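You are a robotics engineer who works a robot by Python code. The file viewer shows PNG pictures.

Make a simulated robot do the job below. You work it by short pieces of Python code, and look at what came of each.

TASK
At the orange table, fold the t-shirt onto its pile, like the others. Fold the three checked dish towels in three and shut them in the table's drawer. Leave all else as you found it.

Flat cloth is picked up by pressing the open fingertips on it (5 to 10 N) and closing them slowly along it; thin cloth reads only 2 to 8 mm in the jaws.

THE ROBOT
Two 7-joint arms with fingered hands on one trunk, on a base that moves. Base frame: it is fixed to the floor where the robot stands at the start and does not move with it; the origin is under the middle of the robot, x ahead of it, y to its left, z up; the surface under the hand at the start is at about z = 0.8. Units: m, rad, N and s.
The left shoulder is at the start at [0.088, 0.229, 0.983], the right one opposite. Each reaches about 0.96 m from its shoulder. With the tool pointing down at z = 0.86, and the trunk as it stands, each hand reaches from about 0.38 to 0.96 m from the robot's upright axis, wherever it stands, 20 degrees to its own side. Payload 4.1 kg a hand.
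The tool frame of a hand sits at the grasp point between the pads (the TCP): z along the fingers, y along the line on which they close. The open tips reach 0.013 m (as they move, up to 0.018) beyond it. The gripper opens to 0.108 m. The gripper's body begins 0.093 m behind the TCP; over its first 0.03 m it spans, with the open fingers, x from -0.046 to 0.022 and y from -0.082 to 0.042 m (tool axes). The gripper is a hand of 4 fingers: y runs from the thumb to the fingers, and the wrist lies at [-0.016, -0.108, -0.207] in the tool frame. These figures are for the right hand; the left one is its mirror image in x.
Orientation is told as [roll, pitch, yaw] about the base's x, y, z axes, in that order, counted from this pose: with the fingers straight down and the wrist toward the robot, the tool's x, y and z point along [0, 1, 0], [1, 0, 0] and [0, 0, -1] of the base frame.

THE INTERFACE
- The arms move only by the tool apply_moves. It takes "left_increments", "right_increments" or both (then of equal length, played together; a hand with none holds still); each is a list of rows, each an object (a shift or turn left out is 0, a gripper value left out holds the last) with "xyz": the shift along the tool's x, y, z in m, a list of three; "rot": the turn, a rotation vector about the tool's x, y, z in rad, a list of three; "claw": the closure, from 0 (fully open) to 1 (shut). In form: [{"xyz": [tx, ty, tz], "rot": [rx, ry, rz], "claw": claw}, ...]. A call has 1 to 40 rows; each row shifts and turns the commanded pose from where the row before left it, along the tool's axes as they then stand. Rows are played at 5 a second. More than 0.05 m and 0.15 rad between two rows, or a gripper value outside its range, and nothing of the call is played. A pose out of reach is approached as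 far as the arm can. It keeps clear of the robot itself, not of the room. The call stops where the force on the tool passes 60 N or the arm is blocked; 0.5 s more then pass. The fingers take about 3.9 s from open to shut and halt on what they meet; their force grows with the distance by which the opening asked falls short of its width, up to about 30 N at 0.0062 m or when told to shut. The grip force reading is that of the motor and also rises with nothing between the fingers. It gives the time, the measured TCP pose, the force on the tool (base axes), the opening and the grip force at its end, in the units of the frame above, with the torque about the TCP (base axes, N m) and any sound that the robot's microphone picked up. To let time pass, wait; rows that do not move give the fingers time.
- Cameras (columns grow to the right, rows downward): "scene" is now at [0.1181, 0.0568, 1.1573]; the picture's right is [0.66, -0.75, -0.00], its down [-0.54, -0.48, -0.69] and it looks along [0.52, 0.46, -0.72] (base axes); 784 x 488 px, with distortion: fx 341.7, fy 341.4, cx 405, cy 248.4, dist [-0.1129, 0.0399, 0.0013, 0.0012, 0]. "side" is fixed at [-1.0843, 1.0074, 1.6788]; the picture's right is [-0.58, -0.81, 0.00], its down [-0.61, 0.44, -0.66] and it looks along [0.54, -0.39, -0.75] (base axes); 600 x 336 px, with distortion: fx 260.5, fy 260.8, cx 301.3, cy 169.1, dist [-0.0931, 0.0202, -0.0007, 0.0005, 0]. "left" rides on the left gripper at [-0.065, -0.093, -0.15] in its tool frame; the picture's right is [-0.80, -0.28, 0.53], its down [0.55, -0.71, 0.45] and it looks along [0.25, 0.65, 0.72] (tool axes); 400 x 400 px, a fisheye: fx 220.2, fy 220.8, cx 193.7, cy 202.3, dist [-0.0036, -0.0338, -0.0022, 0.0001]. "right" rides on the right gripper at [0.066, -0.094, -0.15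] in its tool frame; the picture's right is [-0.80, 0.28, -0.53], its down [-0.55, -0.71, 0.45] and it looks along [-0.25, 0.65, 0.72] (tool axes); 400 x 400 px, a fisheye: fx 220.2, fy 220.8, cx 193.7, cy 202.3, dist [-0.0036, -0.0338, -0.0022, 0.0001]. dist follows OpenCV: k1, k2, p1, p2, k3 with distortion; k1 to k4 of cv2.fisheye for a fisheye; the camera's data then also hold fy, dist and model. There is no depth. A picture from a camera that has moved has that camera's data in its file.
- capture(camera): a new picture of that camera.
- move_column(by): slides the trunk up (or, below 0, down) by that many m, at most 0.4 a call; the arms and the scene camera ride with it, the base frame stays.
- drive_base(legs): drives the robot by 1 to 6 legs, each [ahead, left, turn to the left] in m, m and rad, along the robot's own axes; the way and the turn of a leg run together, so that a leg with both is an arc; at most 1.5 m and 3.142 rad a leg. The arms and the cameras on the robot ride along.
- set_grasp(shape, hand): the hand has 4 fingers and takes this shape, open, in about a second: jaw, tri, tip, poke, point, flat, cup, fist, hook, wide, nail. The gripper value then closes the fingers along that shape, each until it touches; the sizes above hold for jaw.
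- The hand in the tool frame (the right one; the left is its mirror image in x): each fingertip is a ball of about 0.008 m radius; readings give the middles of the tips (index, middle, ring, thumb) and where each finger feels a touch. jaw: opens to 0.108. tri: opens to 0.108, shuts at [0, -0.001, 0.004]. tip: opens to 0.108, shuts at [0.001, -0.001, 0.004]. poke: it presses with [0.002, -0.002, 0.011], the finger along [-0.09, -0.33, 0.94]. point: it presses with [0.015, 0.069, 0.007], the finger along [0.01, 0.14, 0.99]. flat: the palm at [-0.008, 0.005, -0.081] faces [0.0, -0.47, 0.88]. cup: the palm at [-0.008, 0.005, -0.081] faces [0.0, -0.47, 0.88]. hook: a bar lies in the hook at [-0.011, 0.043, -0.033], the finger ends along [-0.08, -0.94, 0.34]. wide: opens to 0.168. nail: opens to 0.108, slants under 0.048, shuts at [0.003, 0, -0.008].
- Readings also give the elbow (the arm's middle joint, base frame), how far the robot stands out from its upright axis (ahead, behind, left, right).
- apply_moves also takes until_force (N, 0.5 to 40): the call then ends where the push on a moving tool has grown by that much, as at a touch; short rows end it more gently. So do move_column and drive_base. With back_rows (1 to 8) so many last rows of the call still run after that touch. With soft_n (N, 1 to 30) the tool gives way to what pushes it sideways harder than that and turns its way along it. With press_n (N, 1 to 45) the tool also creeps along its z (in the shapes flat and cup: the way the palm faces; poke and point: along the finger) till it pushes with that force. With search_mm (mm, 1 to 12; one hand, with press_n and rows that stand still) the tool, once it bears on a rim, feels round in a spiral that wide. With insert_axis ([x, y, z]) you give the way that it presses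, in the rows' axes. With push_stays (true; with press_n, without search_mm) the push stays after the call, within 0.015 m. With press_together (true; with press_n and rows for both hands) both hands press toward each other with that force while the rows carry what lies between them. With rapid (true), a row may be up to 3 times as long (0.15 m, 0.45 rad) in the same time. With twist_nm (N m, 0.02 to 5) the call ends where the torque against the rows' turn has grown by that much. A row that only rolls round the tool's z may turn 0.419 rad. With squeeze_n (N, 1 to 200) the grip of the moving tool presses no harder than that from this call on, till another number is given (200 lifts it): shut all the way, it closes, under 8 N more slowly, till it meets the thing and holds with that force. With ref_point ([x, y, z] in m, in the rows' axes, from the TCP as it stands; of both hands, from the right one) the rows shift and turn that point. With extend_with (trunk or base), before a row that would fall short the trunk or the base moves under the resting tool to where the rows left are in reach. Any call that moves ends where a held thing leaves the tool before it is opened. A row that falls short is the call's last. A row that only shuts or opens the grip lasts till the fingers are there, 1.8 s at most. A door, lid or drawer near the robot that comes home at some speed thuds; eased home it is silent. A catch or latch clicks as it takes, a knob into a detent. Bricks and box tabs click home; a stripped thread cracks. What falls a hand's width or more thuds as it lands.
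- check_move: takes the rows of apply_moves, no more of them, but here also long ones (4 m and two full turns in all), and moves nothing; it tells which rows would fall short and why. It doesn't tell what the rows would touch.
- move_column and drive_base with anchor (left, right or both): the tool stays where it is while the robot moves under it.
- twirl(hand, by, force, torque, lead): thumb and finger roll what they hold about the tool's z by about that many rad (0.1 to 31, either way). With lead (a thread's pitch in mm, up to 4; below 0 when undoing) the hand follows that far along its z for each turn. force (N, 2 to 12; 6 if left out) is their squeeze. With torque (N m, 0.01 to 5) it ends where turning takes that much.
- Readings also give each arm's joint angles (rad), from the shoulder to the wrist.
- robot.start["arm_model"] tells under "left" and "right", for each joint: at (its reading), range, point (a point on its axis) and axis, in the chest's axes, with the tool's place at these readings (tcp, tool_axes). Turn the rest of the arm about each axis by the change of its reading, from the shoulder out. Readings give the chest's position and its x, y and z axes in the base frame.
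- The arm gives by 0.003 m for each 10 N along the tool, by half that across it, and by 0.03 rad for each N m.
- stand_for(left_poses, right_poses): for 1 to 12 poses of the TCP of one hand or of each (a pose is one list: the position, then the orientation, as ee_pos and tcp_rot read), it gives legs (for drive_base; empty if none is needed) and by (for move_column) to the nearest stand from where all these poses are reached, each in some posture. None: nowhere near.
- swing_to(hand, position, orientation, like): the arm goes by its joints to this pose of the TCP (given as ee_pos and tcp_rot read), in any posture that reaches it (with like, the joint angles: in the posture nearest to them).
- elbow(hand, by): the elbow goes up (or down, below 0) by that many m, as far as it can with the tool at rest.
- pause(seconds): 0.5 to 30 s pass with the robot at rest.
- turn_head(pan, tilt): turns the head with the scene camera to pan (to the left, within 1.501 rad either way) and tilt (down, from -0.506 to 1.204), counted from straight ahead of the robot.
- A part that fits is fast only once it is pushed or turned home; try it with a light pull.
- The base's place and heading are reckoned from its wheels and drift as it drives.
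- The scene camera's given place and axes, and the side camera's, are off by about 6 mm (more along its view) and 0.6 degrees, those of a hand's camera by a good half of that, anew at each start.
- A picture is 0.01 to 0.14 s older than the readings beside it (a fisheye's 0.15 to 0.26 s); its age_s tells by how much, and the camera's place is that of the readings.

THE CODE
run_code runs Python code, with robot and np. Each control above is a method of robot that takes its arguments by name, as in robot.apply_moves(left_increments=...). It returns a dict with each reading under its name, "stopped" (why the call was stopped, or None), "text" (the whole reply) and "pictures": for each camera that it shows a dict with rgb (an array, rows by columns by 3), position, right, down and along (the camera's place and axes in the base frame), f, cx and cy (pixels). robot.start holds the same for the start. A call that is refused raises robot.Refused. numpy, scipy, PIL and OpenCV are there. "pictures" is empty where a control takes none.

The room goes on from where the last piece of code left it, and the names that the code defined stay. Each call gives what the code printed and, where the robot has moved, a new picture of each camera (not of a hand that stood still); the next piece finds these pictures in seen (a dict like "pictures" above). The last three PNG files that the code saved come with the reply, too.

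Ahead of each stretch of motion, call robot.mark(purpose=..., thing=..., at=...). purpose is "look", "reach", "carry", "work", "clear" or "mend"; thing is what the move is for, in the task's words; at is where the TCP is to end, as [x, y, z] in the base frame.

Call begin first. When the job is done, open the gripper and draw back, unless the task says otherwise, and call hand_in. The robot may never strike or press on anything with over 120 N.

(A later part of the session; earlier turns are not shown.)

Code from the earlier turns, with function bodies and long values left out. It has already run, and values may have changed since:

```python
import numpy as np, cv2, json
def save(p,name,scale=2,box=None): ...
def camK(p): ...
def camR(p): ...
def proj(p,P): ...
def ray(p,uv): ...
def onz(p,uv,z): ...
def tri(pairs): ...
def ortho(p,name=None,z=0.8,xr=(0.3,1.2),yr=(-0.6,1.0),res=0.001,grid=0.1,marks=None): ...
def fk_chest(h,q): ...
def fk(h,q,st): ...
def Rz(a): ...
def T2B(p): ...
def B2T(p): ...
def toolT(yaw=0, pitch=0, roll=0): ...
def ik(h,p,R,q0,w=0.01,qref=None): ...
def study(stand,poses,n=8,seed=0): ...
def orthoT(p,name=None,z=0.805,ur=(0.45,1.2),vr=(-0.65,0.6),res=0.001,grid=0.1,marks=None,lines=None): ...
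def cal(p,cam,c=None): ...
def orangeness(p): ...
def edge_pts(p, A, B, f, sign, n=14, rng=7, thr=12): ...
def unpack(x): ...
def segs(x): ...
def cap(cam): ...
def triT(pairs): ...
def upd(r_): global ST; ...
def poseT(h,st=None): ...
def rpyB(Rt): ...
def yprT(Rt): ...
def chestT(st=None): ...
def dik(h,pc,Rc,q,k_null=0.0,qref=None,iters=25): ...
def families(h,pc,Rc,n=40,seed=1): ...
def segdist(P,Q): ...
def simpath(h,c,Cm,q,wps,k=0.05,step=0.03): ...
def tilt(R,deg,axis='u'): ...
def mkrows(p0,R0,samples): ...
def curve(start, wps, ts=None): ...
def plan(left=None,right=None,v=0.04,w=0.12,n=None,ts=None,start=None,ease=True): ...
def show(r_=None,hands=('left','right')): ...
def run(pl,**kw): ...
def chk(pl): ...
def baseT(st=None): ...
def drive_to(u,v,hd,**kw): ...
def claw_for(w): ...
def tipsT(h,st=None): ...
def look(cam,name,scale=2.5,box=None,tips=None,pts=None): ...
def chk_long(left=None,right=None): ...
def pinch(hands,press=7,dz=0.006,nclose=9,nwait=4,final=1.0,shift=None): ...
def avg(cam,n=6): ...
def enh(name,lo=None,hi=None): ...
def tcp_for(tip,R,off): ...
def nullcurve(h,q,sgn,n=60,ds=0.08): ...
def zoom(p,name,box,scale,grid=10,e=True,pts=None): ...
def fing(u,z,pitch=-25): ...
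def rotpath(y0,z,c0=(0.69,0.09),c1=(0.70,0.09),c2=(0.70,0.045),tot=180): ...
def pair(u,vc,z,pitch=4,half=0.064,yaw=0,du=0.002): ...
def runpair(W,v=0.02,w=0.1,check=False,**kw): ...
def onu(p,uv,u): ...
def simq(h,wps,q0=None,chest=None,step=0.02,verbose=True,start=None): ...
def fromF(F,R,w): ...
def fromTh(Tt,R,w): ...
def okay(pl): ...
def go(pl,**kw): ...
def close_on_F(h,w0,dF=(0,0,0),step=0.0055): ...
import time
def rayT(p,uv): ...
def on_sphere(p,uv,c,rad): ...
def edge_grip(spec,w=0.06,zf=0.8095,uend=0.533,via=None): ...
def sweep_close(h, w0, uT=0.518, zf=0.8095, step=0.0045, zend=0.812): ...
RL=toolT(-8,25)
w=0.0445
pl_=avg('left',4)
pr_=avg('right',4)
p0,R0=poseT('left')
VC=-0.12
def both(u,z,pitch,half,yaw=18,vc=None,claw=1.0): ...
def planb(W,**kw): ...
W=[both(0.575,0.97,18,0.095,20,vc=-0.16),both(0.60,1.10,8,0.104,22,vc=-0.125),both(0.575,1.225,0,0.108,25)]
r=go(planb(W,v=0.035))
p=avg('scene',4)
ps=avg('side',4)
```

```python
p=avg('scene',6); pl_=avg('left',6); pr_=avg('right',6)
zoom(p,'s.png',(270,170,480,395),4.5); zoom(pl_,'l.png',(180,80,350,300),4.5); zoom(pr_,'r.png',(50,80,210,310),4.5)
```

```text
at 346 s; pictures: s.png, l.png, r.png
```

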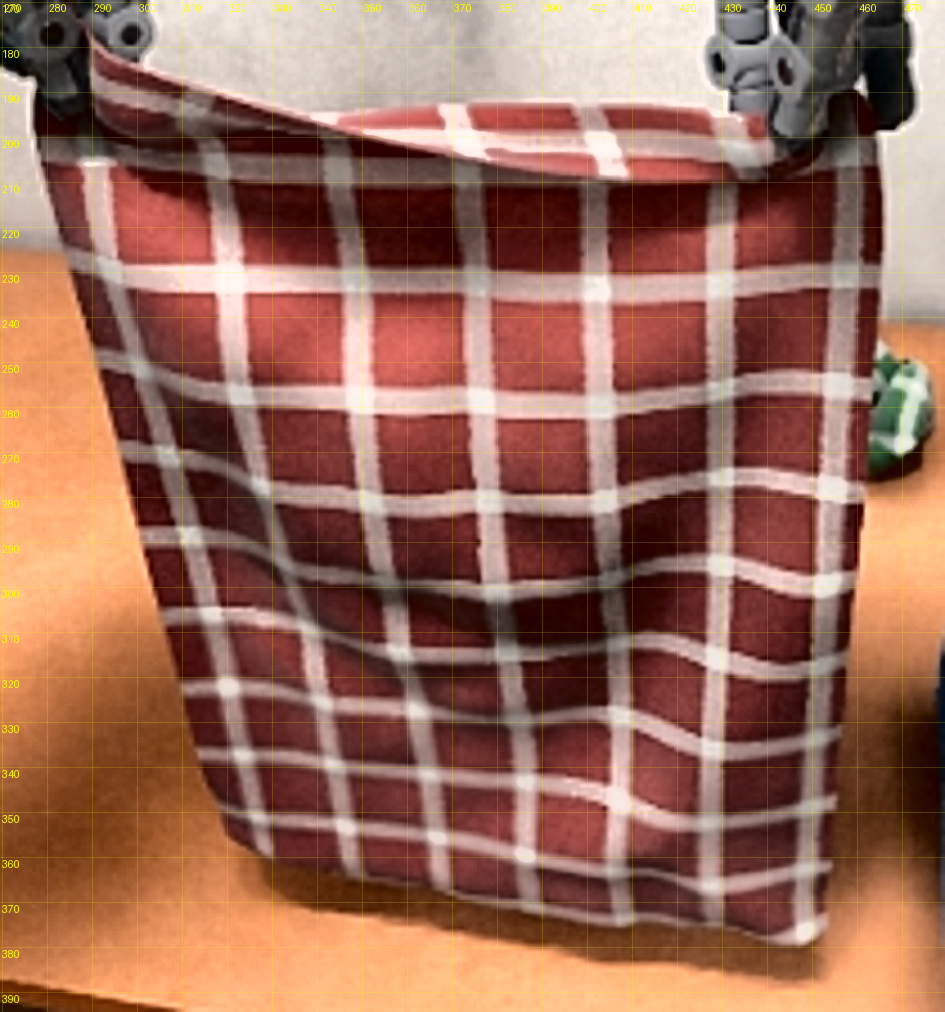

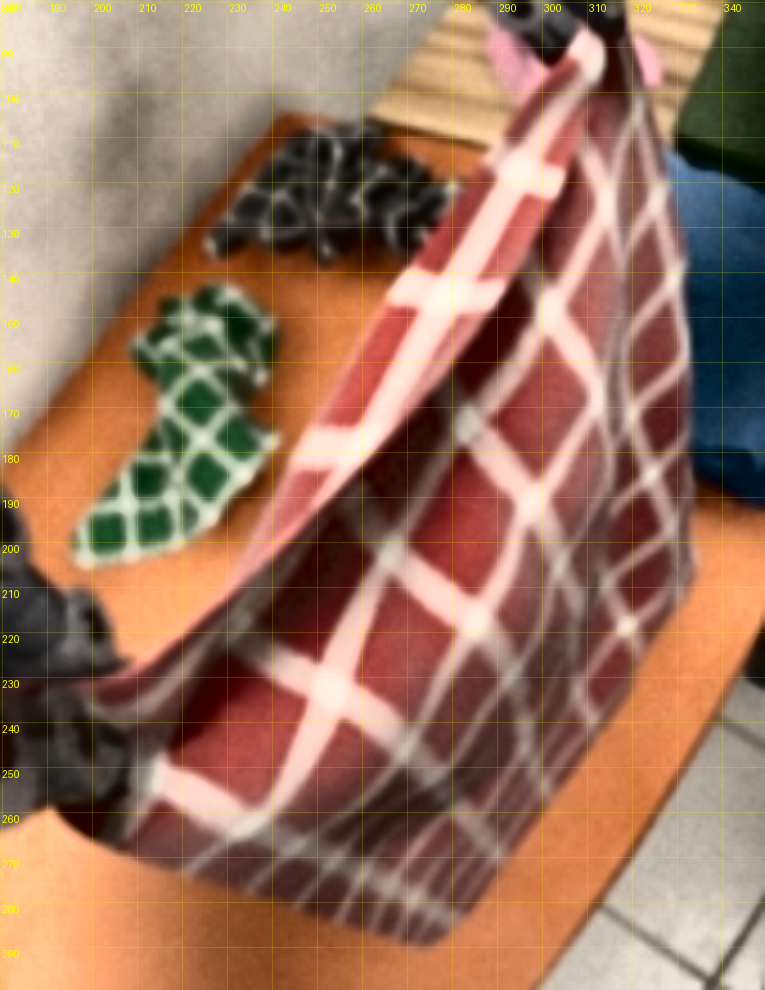

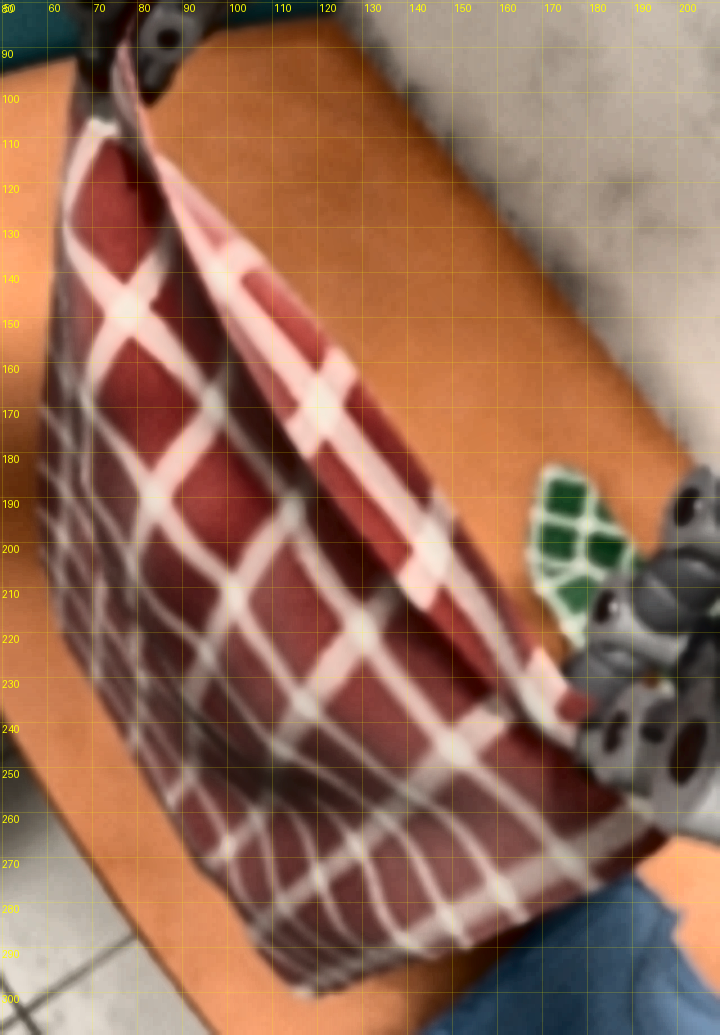

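```python
print('BR',triT([(p,(448,379)),(pr_,(117,300)),(pl_,(333,208))]))
print('BL',triT([(p,(320,355)),(pl_,(274,290))]))
print('L i8',triT([(p,(296,229)),(pl_,(234,262))]))
print('c i8 j1',triT([(p,(320,230.5)),(pl_,(253,233)),(pr_,(78,148))]))
print('c i8 j3',triT([(p,(375,232.5)),(pl_,(283,174)),(pr_,(114,193))]))
print('top j3',triT([(p,(373,201)),(pl_,(257,179)),(pr_,(121,169))]))
print('top j4',triT([(p,(403,202)),(pl_,(277,145)),(pr_,(145,202))]))
print('i2 j4',triT([(p,(407,347)),(pl_,(318,218)),(pr_,(100,268))]))
print(np.round(tipsT('left'),3),np.round(tipsT('right'),3))
```

```text
BR (array([ 0.5779, -0.2529,  0.8404]), array([0.0034, 0.0019, 0.0052]))
BL (array([0.583 , 0.0001, 0.858 ]), array([0.0001, 0.0001]))
L i8 (array([ 0.5652, -0.0157,  1.1624]), array([0.0008, 0.0008]))
c i8 j1 (array([ 0.5673, -0.0518,  1.1621]), array([0.0003, 0.0002, 0.0003]))
c i8 j3 (array([ 0.5783, -0.1284,  1.1598]), array([0.0002, 0.0005, 0.0006]))
top j3 (array([ 0.5945, -0.1123,  1.1866]), array([0.0157, 0.013 , 0.0059]))
top j4 (array([ 0.5952, -0.1588,  1.188 ]), array([0.0135, 0.011 , 0.0073]))
i2 j4 (array([ 0.5722, -0.1754,  0.932 ]), array([0.0006, 0.0014, 0.0016]))
[[ 0.574 -0.023  1.22 ]
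 [ 0.577 -0.005  1.223]
 [ 0.584  0.013  1.226]
 [ 0.568 -0.012  1.223]] [[ 0.578 -0.213  1.221]
 [ 0.585 -0.231  1.222]
 [ 0.587 -0.25   1.226]
 [ 0.571 -0.226  1.225]]
at 346 s; pictures: none, as the robot has not moved
```

```python
VC=-0.119
W=[both(0.553,1.196,0,0.105,24),both(0.62,1.129,3,0.105,20),both(0.72,1.029,8,0.105,14),both(0.79,0.959,12,0.105,10),both(0.815,0.918,16,0.105,8)]
simq('left',[w_[0] for w_ in W]); simq('right',[w_[1] for w_ in W])
robot.mark(purpose='work',thing='red checked dish towel',at=list(T2B([0.737,VC+0.105,0.825])))
r=go(planb(W,v=0.024)); show(r)
p=avg('scene',4); save(p,'s.png',2); orthoT(p,'o.png',0.804,(0.48,0.95),(-0.35,0.1),0.0005,grid=0.05)
```

```text
left [ 0.553 -0.014  1.196] err 0.000 q [ 1.64  1.58 -1.12  2.39  1.61 -1.17  0.87] elb [0.26 0.32 1.34] max elb v(u>.25) 0.32
left [ 0.62  -0.014  1.129] err 0.000 q [ 1.46  1.47 -1.2   2.32  1.28 -1.07  0.97] elb [0.3  0.31 1.3 ] max elb v(u>.25) 0.32
left [ 0.72  -0.014  1.029] err 0.000 q [ 1.23  1.25 -1.24  2.07  0.87 -0.97  1.09] elb [0.36 0.29 1.22] max elb v(u>.25) 0.31
left [ 0.79  -0.014  0.959] err 0.000 q [ 1.1   1.07 -1.24  1.82  0.65 -0.88  1.14] elb [0.39 0.26 1.16] max elb v(u>.25) 0.28
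left [ 0.815 -0.014  0.918] err 0.000 q [ 1.01  0.98 -1.21  1.7   0.46 -0.82  1.21] elb [0.4  0.24 1.11] max elb v(u>.25) 0.25
right [ 0.553 -0.224  1.196] err 0.000 q [ 1.63  0.76 -0.94  2.25  1.32 -1.65  1.39] elb [ 0.48 -0.61  1.3 ] max elb v(u>.25) -0.61
right [ 0.62  -0.224  1.129] err 0.000 q [ 1.5   0.72 -1.07  2.16  1.05 -1.57  1.36] elb [ 0.49 -0.61  1.24] max elb v(u>.25) -0.61
right [ 0.72  -0.224  1.029] err 0.000 q [ 1.33  0.63 -1.19  1.9   0.7  -1.4   1.32] elb [ 0.5  -0.6   1.16] max elb v(u>.25) -0.60
right [ 0.79  -0.224  0.959] err 0.000 q [ 1.23  0.52 -1.24  1.63  0.5  -1.23  1.31] elb [ 0.49 -0.57  1.11] max elb v(u>.25) -0.57
right [ 0.815 -0.224  0.918] err 0.000 q [ 1.17  0.46 -1.27  1.5   0.34 -1.14  1.36] elb [ 0.49 -0.56  1.08] max elb v(u>.25) -0.56
t 352.5 stopped: None
  left [ 0.8158 -0.0127  0.9174] [-8.  16.1 -0.1] w 0.0 gf 30.2 F [-1.6, 0.2, 0.2] elb [0.4  0.24 1.14] q [ 1.08  1.01 -1.34  1.7   0.44 -0.77  1.31]
  right [ 0.8169 -0.227   0.9181] [ 8.1 16.  -0.2] w 0.0 gf 29.9 F [-0.8, 1.6, -0.1] elb [ 0.49 -0.56  1.1 ] q [ 1.22  0.49 -1.35  1.51  0.37 -1.12  1.43]
    left joints allow a turn about the tool's z of : [0.698, -2.793]
    right joints allow a turn about the tool's z of : [1.745, -0.873]
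at 352 s; pictures: scene, right, left, side, s.png, o.png
```

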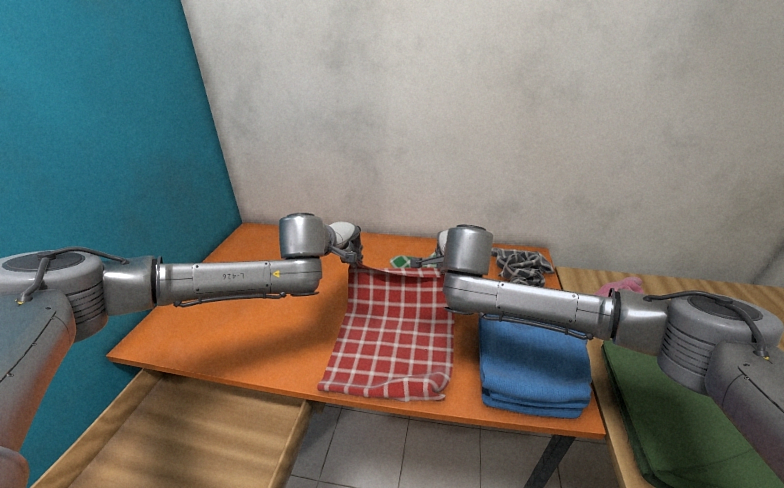

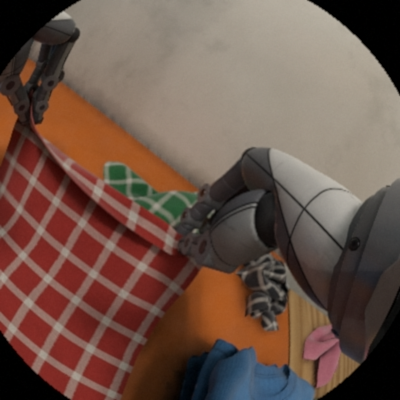

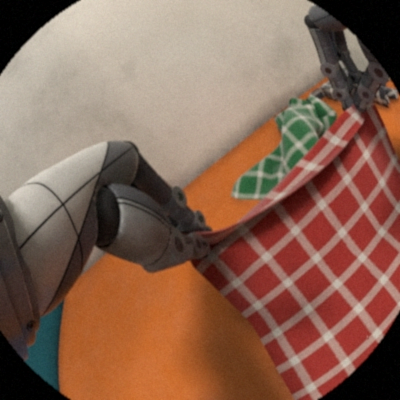

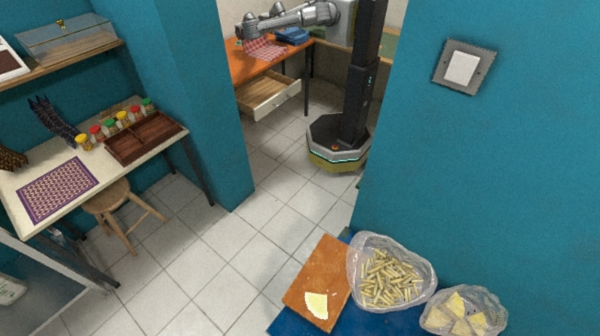

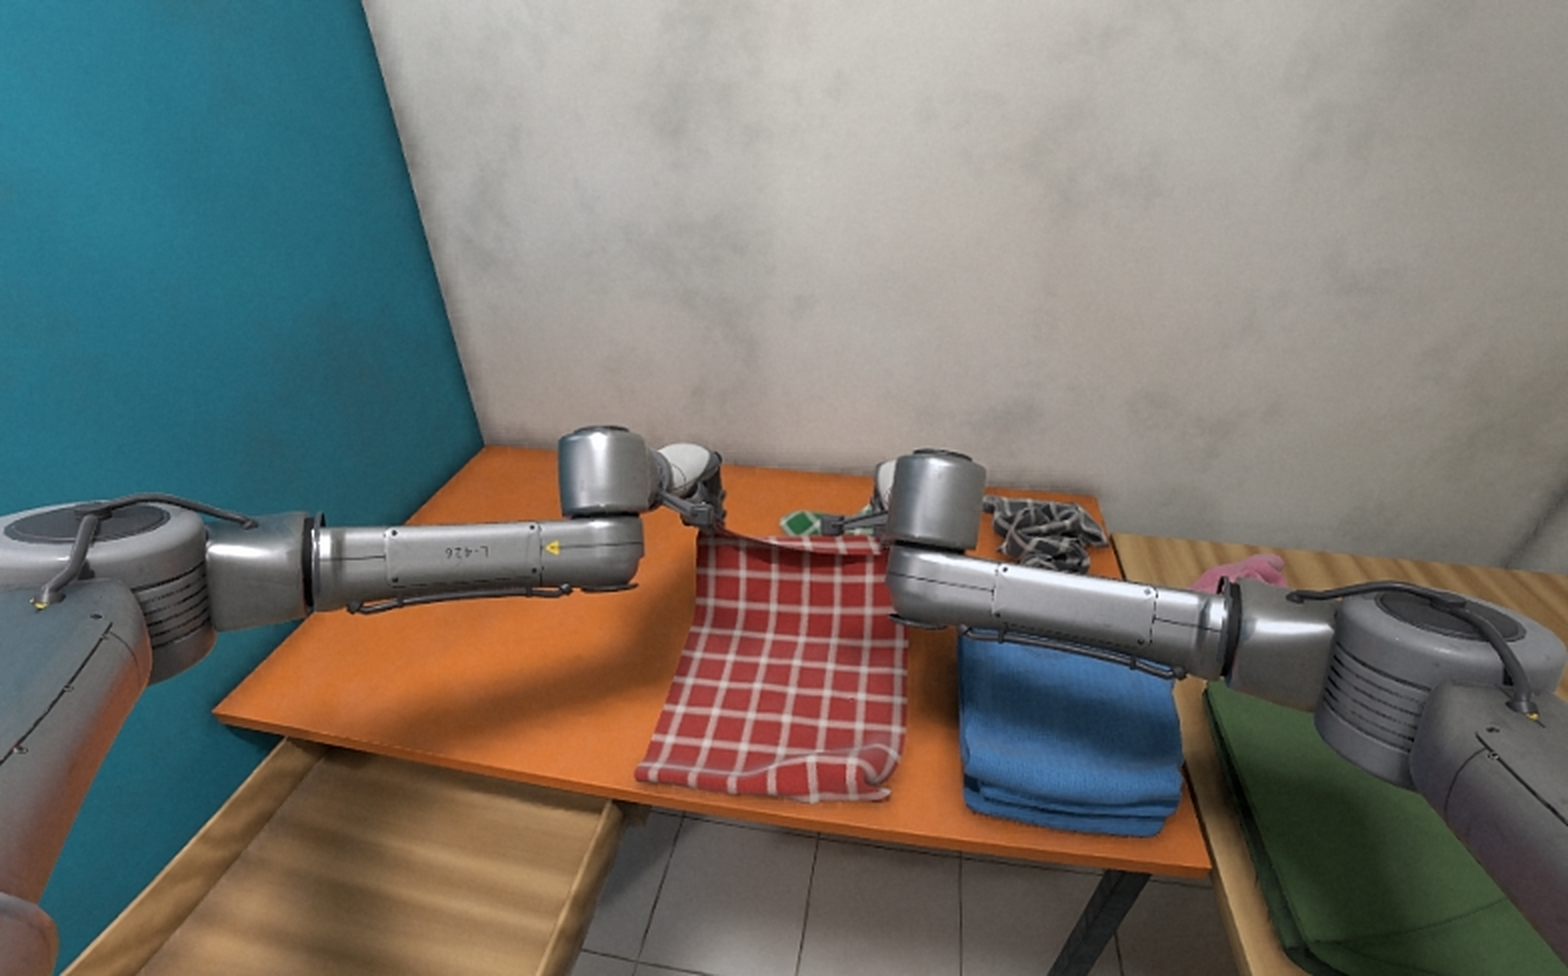

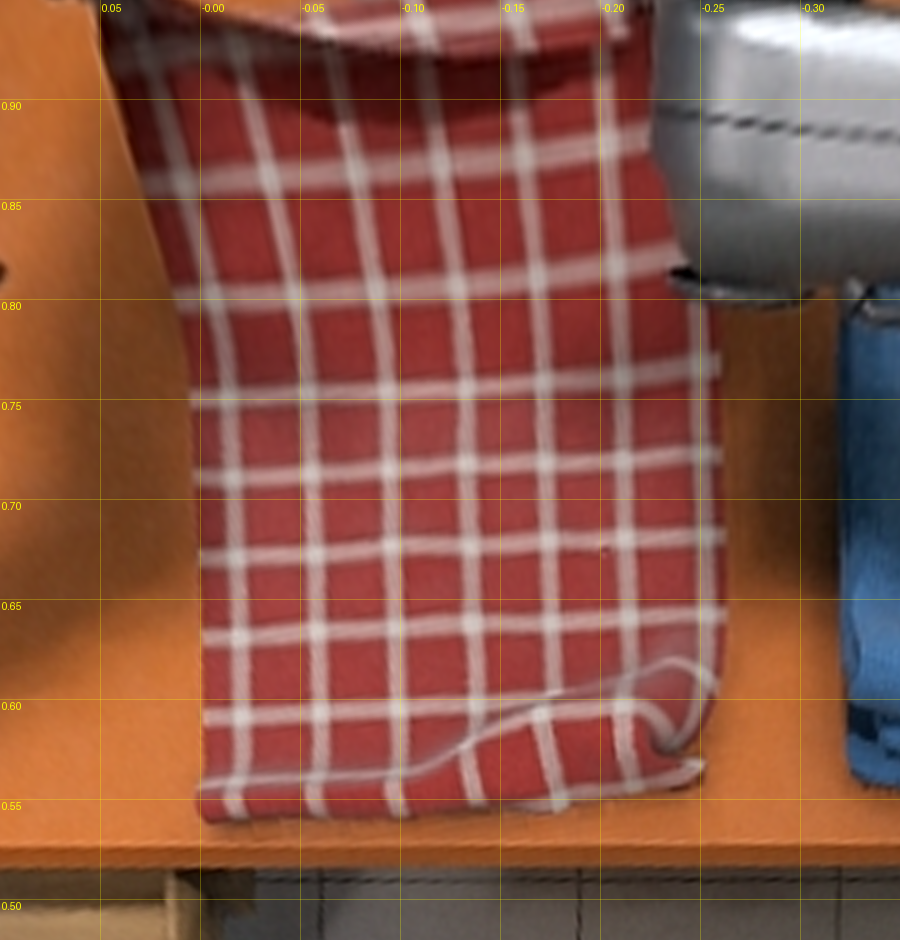

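```python
W=[both(0.858,0.918,18,0.105,8)]
r=go(planb(W,v=0.014)); show(r)
p=avg('scene',4); orthoT(p,'o.png',0.804,(0.48,0.95),(-0.35,0.1),0.0005,grid=0.05)
ps=avg('side',4); zoom(ps,'sd.png',(235,15,315,75),10)
```

```text
t 353.8 stopped: None
  left [ 0.8581 -0.014   0.9181] [-8.  17.9  0.4] w 0.0 gf 30.2 F [-1.3, 1.0, -0.9] elb [0.42 0.22 1.13] q [ 1.11  0.93 -1.33  1.54  0.45 -0.7   1.26]
  right [ 0.858  -0.2243  0.9181] [ 8.2 18.  -0.4] w 0.0 gf 29.6 F [0.1, 0.8, 0.1] elb [ 0.49 -0.54  1.1 ] q [ 1.23  0.44 -1.34  1.34  0.36 -1.01  1.39]
    left joints allow a turn about the tool's z of : [0.524, -1.222]
    right joints allow a turn about the tool's z of : [1.396, -0.873]
at 354 s; pictures: scene, right, left, side, o.png, sd.png
```

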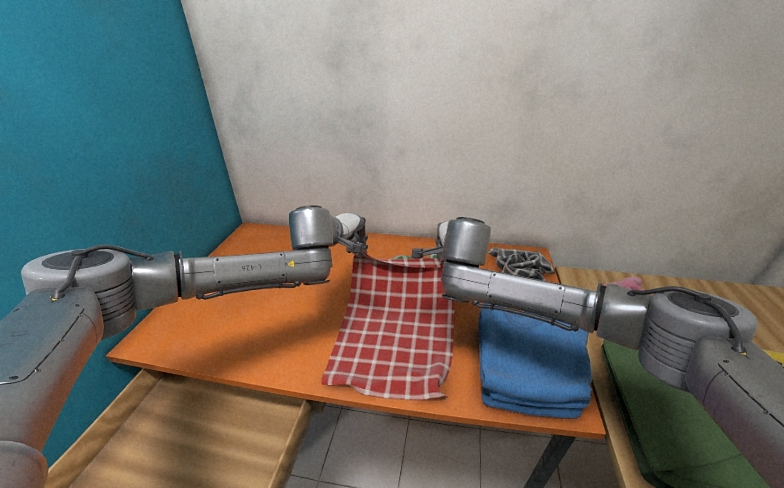

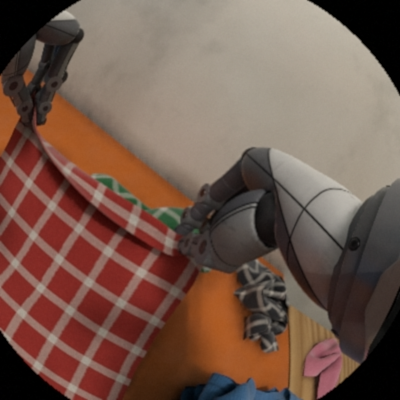

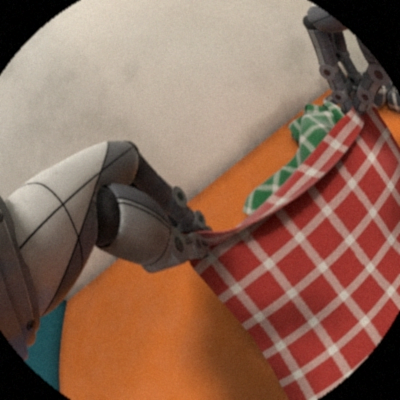

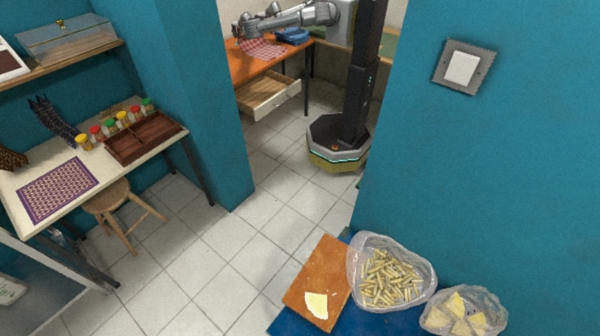

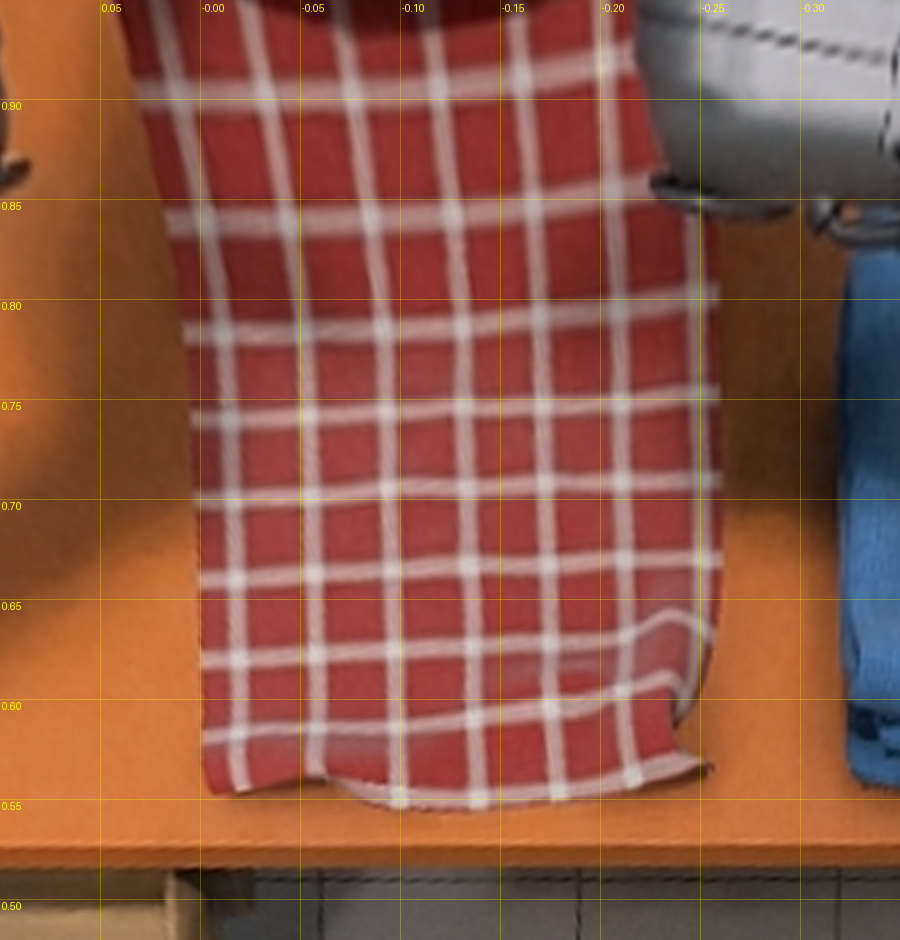

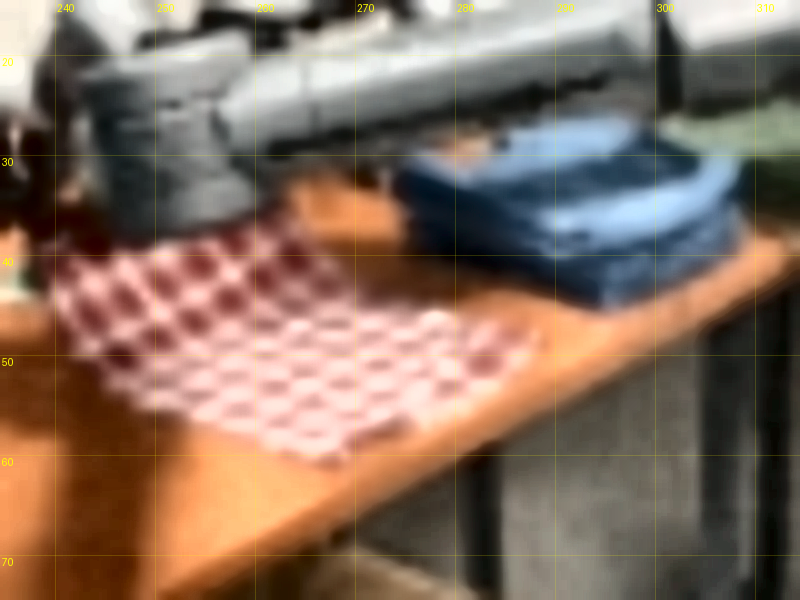

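```python
W=[both(0.872,0.925,20,0.105,8)]
r=go(planb(W,v=0.008))
p=avg('scene',8); orthoT(p,'o.png',0.804,(0.5,0.8),(-0.3,0.05),0.00035,grid=0.05)
zoom(p,'s.png',(310,345,465,410),7)
```

```text
at 355 s; pictures: scene, right, left, side, o.png, s.png
```

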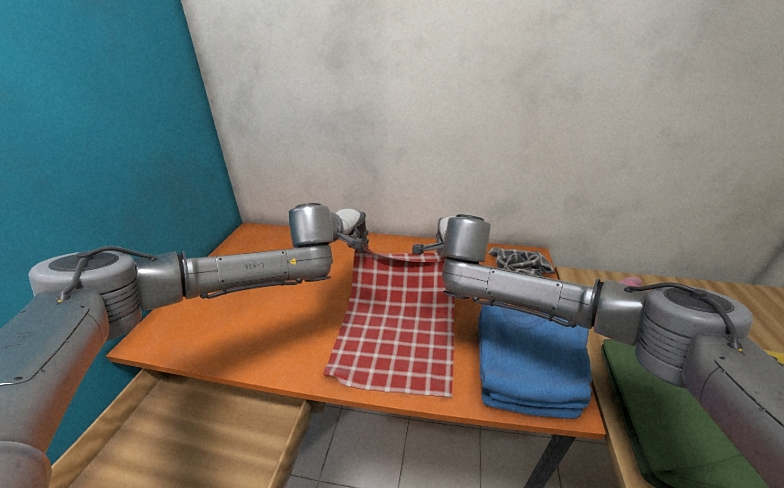

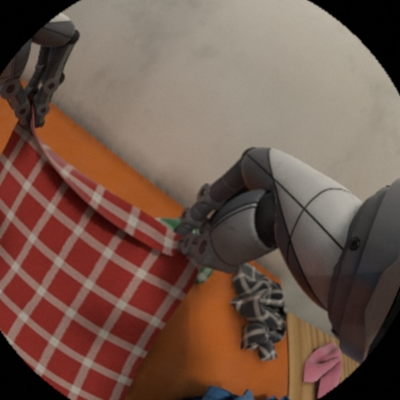

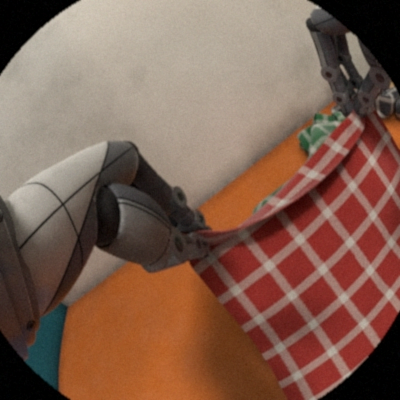

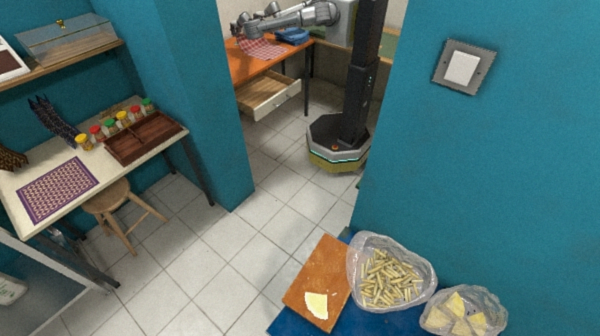

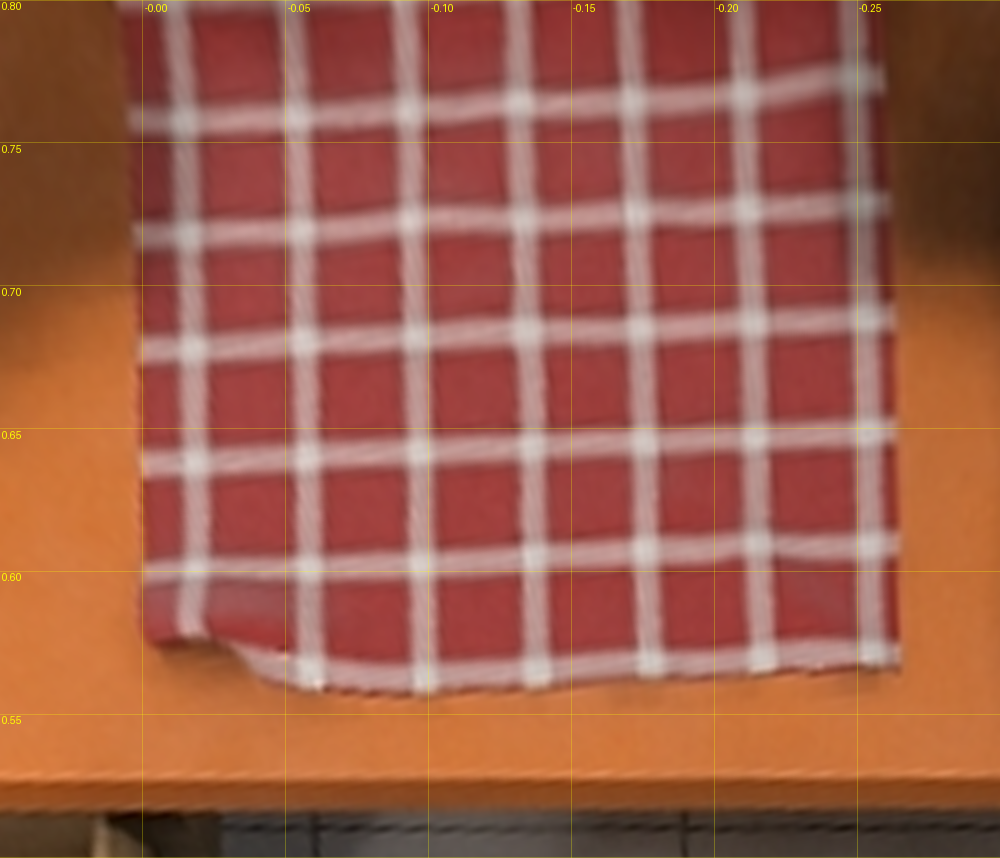

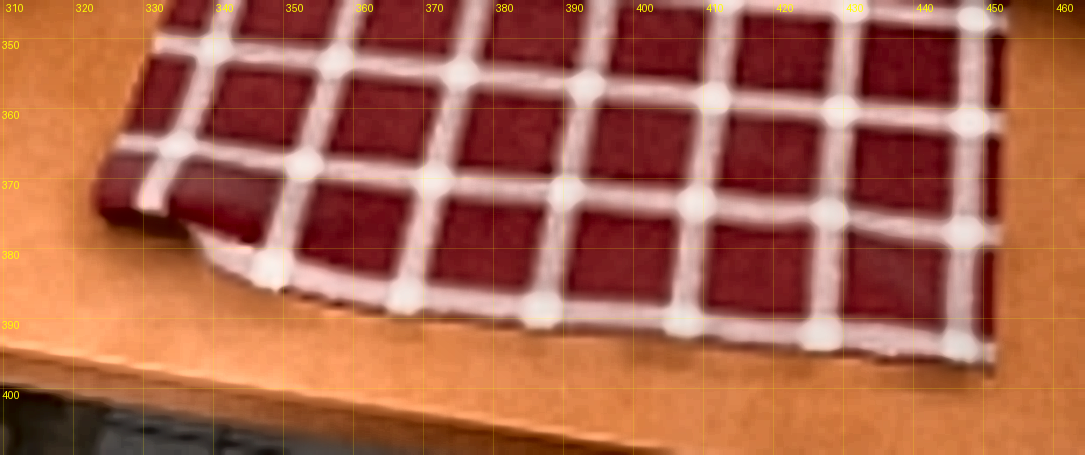

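```python
def skew(W,du): return [(([a[0][0]-du,a[0][1],a[0][2]],a[1],a[2]),([b[0][0]+du,b[0][1],b[0][2]],b[1],b[2])) for a,b in W]
VC=-0.123
W=skew([both(0.835,0.905,26,0.105,8),both(0.785,0.862,32,0.105,8),both(0.742,0.824,35,0.105,8)],0.003)
robot.mark(purpose='work',thing='red checked dish towel',at=list(T2B(W[-1][0][0])))
r=go(planb(W,v=0.018)); show(r)
p=avg('scene',4); pl_=avg('left',4); pr_=avg('right',4)
zoom(p,'s.png',(300,260,480,410),5.5); save(pl_,'l.png',2.5); save(pr_,'r.png',2.5)
```

```text
t 358.1 stopped: None
  left [ 0.7382 -0.0187  0.8239] [-8.1 35.  -0.2] w 0.0 gf 30.0 F [-1.0, 0.8, 0.2] elb [0.29 0.25 0.99] q [ 0.53  0.9  -1.05  1.71 -0.5  -0.69  1.68]
  right [ 0.7445 -0.2287  0.8233] [ 8.2 34.8 -0.2] w 0.0 gf 30.1 F [-0.1, 1.1, 0.7] elb [ 0.43 -0.59  0.99] q [ 0.9   0.46 -1.44  1.56 -0.38 -1.14  1.76]
    left joints allow a turn about the tool's z of : [5.76, -3.316]
    right joints allow a turn about the tool's z of : [2.269, -4.363]
at 358 s; pictures: scene, right, left, side, s.png, l.png, r.png
```

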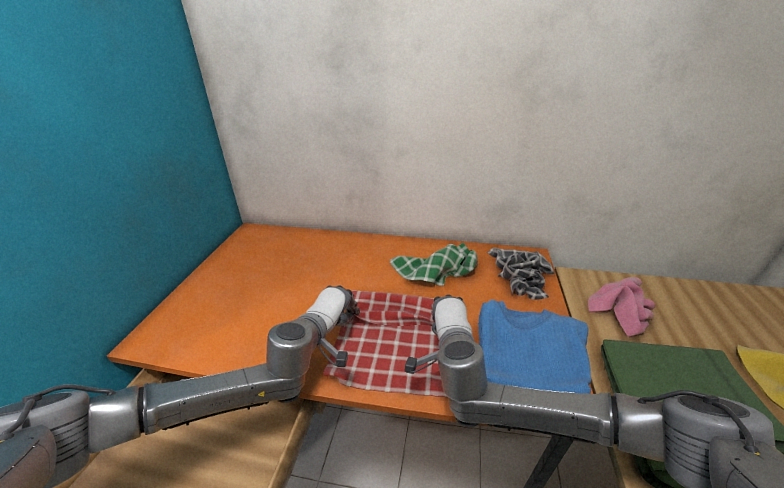

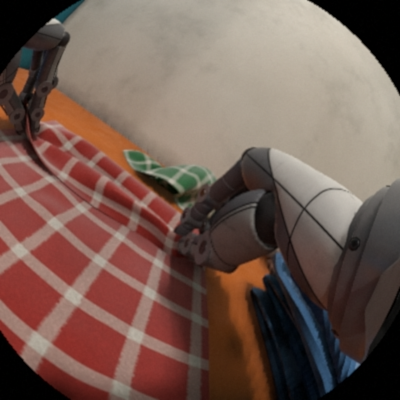

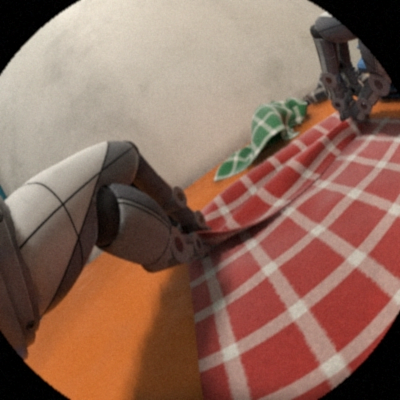

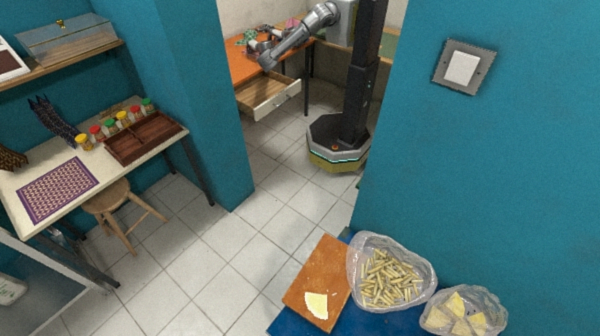

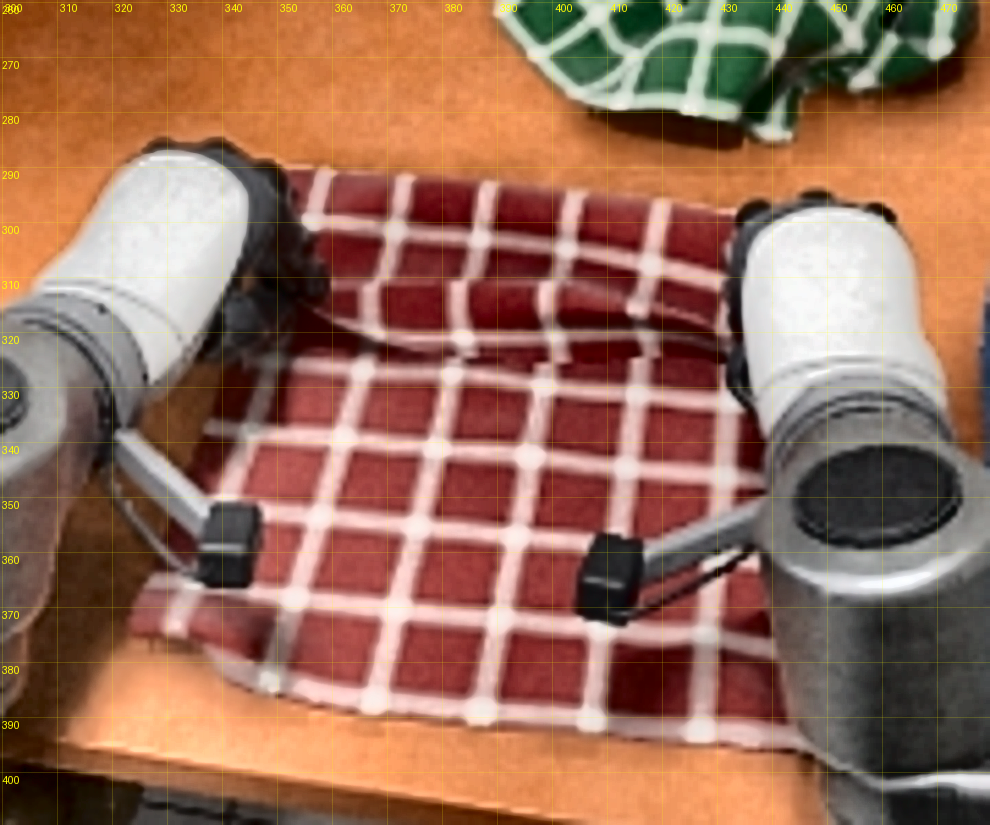

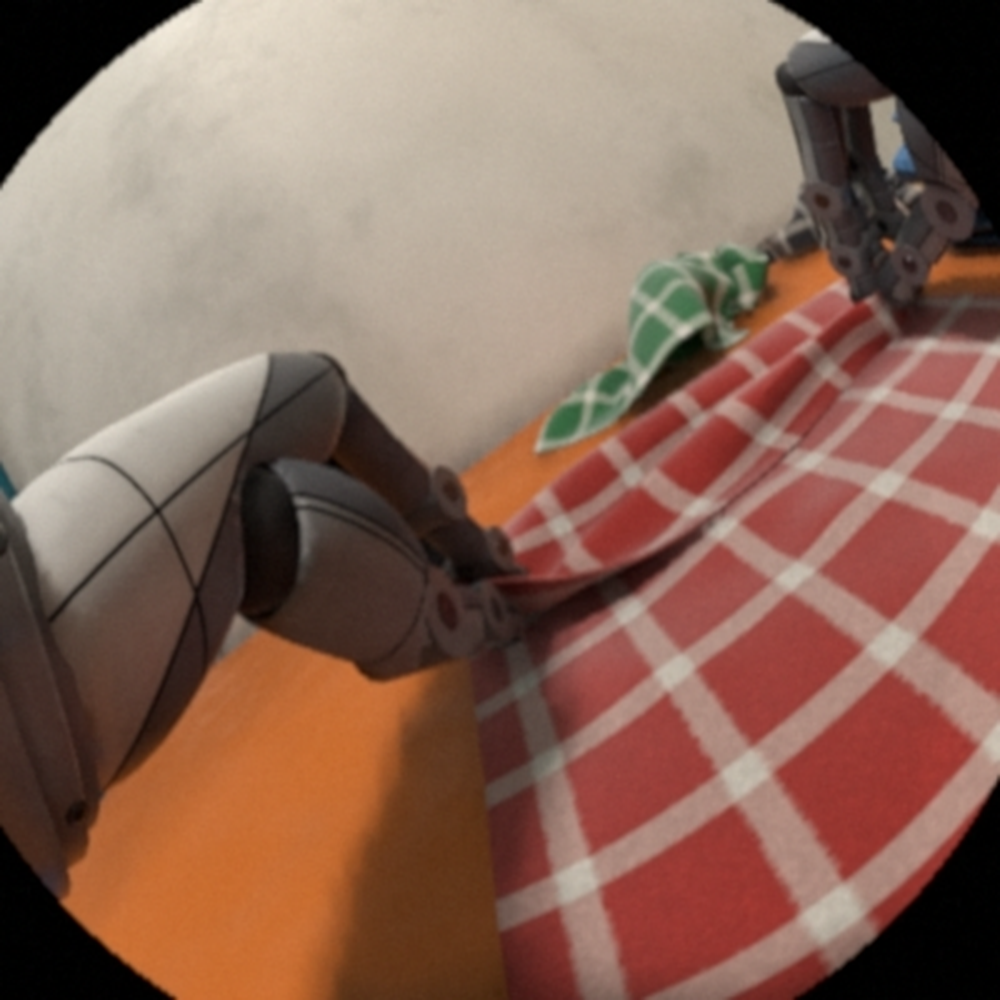

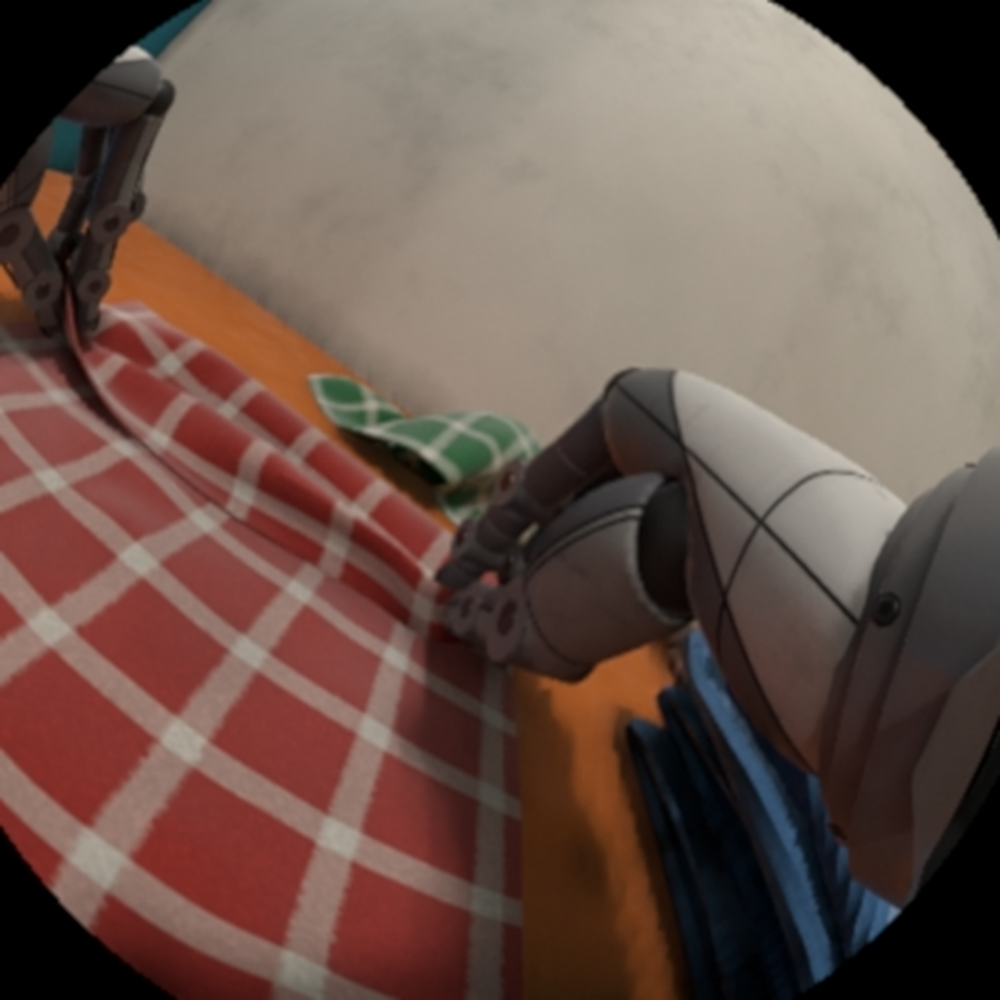

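```python
W=skew([both(0.726,0.823,35,0.105,8)],0.003)
r=go(planb(W,v=0.008))
# release: fingers rise, thumbs slide out backward
def release_back(hands,w=0.04,back=0.03,n=8,pitch=None):
    d={}
    for h in hands:
        p0,R0=poseT(h); T0=p0+R0@np.array([0,-0.0085,0.0027]); poses=[]
        for i in range(1,n+1):
            a=i/n; ww=w*a
            poses.append((fromTh(T0+[-back*a*a,0,0],R0,ww),R0,float(claw_for(max(ww,0.008)))))
        d[h+'_increments']=mkrows(p0,R0,poses)
    return d
r=go(release_back(('left','right'),0.04,0.025))
robot.mark(purpose='reach',thing='red checked dish towel',at=list(T2B([0.56,-0.025,0.80])))
w=0.07
RL=toolT(-8,25); RR=toolT(8,25)
WL=[(poseT('left')[0]+[-0.035,0,0.012],toolT(-8,33),claw_for(0.05)),(fromF([0.62,-0.022,0.865],RL,w),RL,claw_for(w))]
WR=[(poseT('right')[0]+[-0.035,0,0.012],toolT(8,33),claw_for(0.05)),(fromF([0.62,-0.238,0.865],RR,w),RR,claw_for(w))]
r=go(plan(left=WL,right=WR,v=0.02)); show(r)
p=avg('scene',4); pl_=avg('left',4); pr_=avg('right',4)
orthoT(p,'o.png',0.806,(0.48,0.95),(-0.35,0.1),0.0005,grid=0.05); save(pl_,'l.png',2.5); save(pr_,'r.png',2.5)
```

```text
t 363.6 stopped: None
  left [ 0.5797 -0.0171  0.851 ] [-7.8 25.3 -0.3] w 0.071 gf 0.0 F [-2.1, 0.6, 0.2] elb [0.23 0.31 1.03] q [ 0.4   1.13 -1.13  2.26 -0.34 -1.02  1.56]
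  right [ 0.5804 -0.2434  0.8509] [ 7.9 25.3  0.1] w 0.0688 gf 0.1 F [-0.3, 1.2, -2.2] elb [ 0.39 -0.62  0.96] q [ 0.79  0.54 -1.46  2.11 -0.28 -1.57  1.6 ]
    left joints allow a turn about the tool's z of : [5.76, -1.745]
    right joints allow a turn about the tool's z of : [1.047, -3.665]
at 364 s; pictures: scene, right, left, side, o.png, l.png, r.png
```

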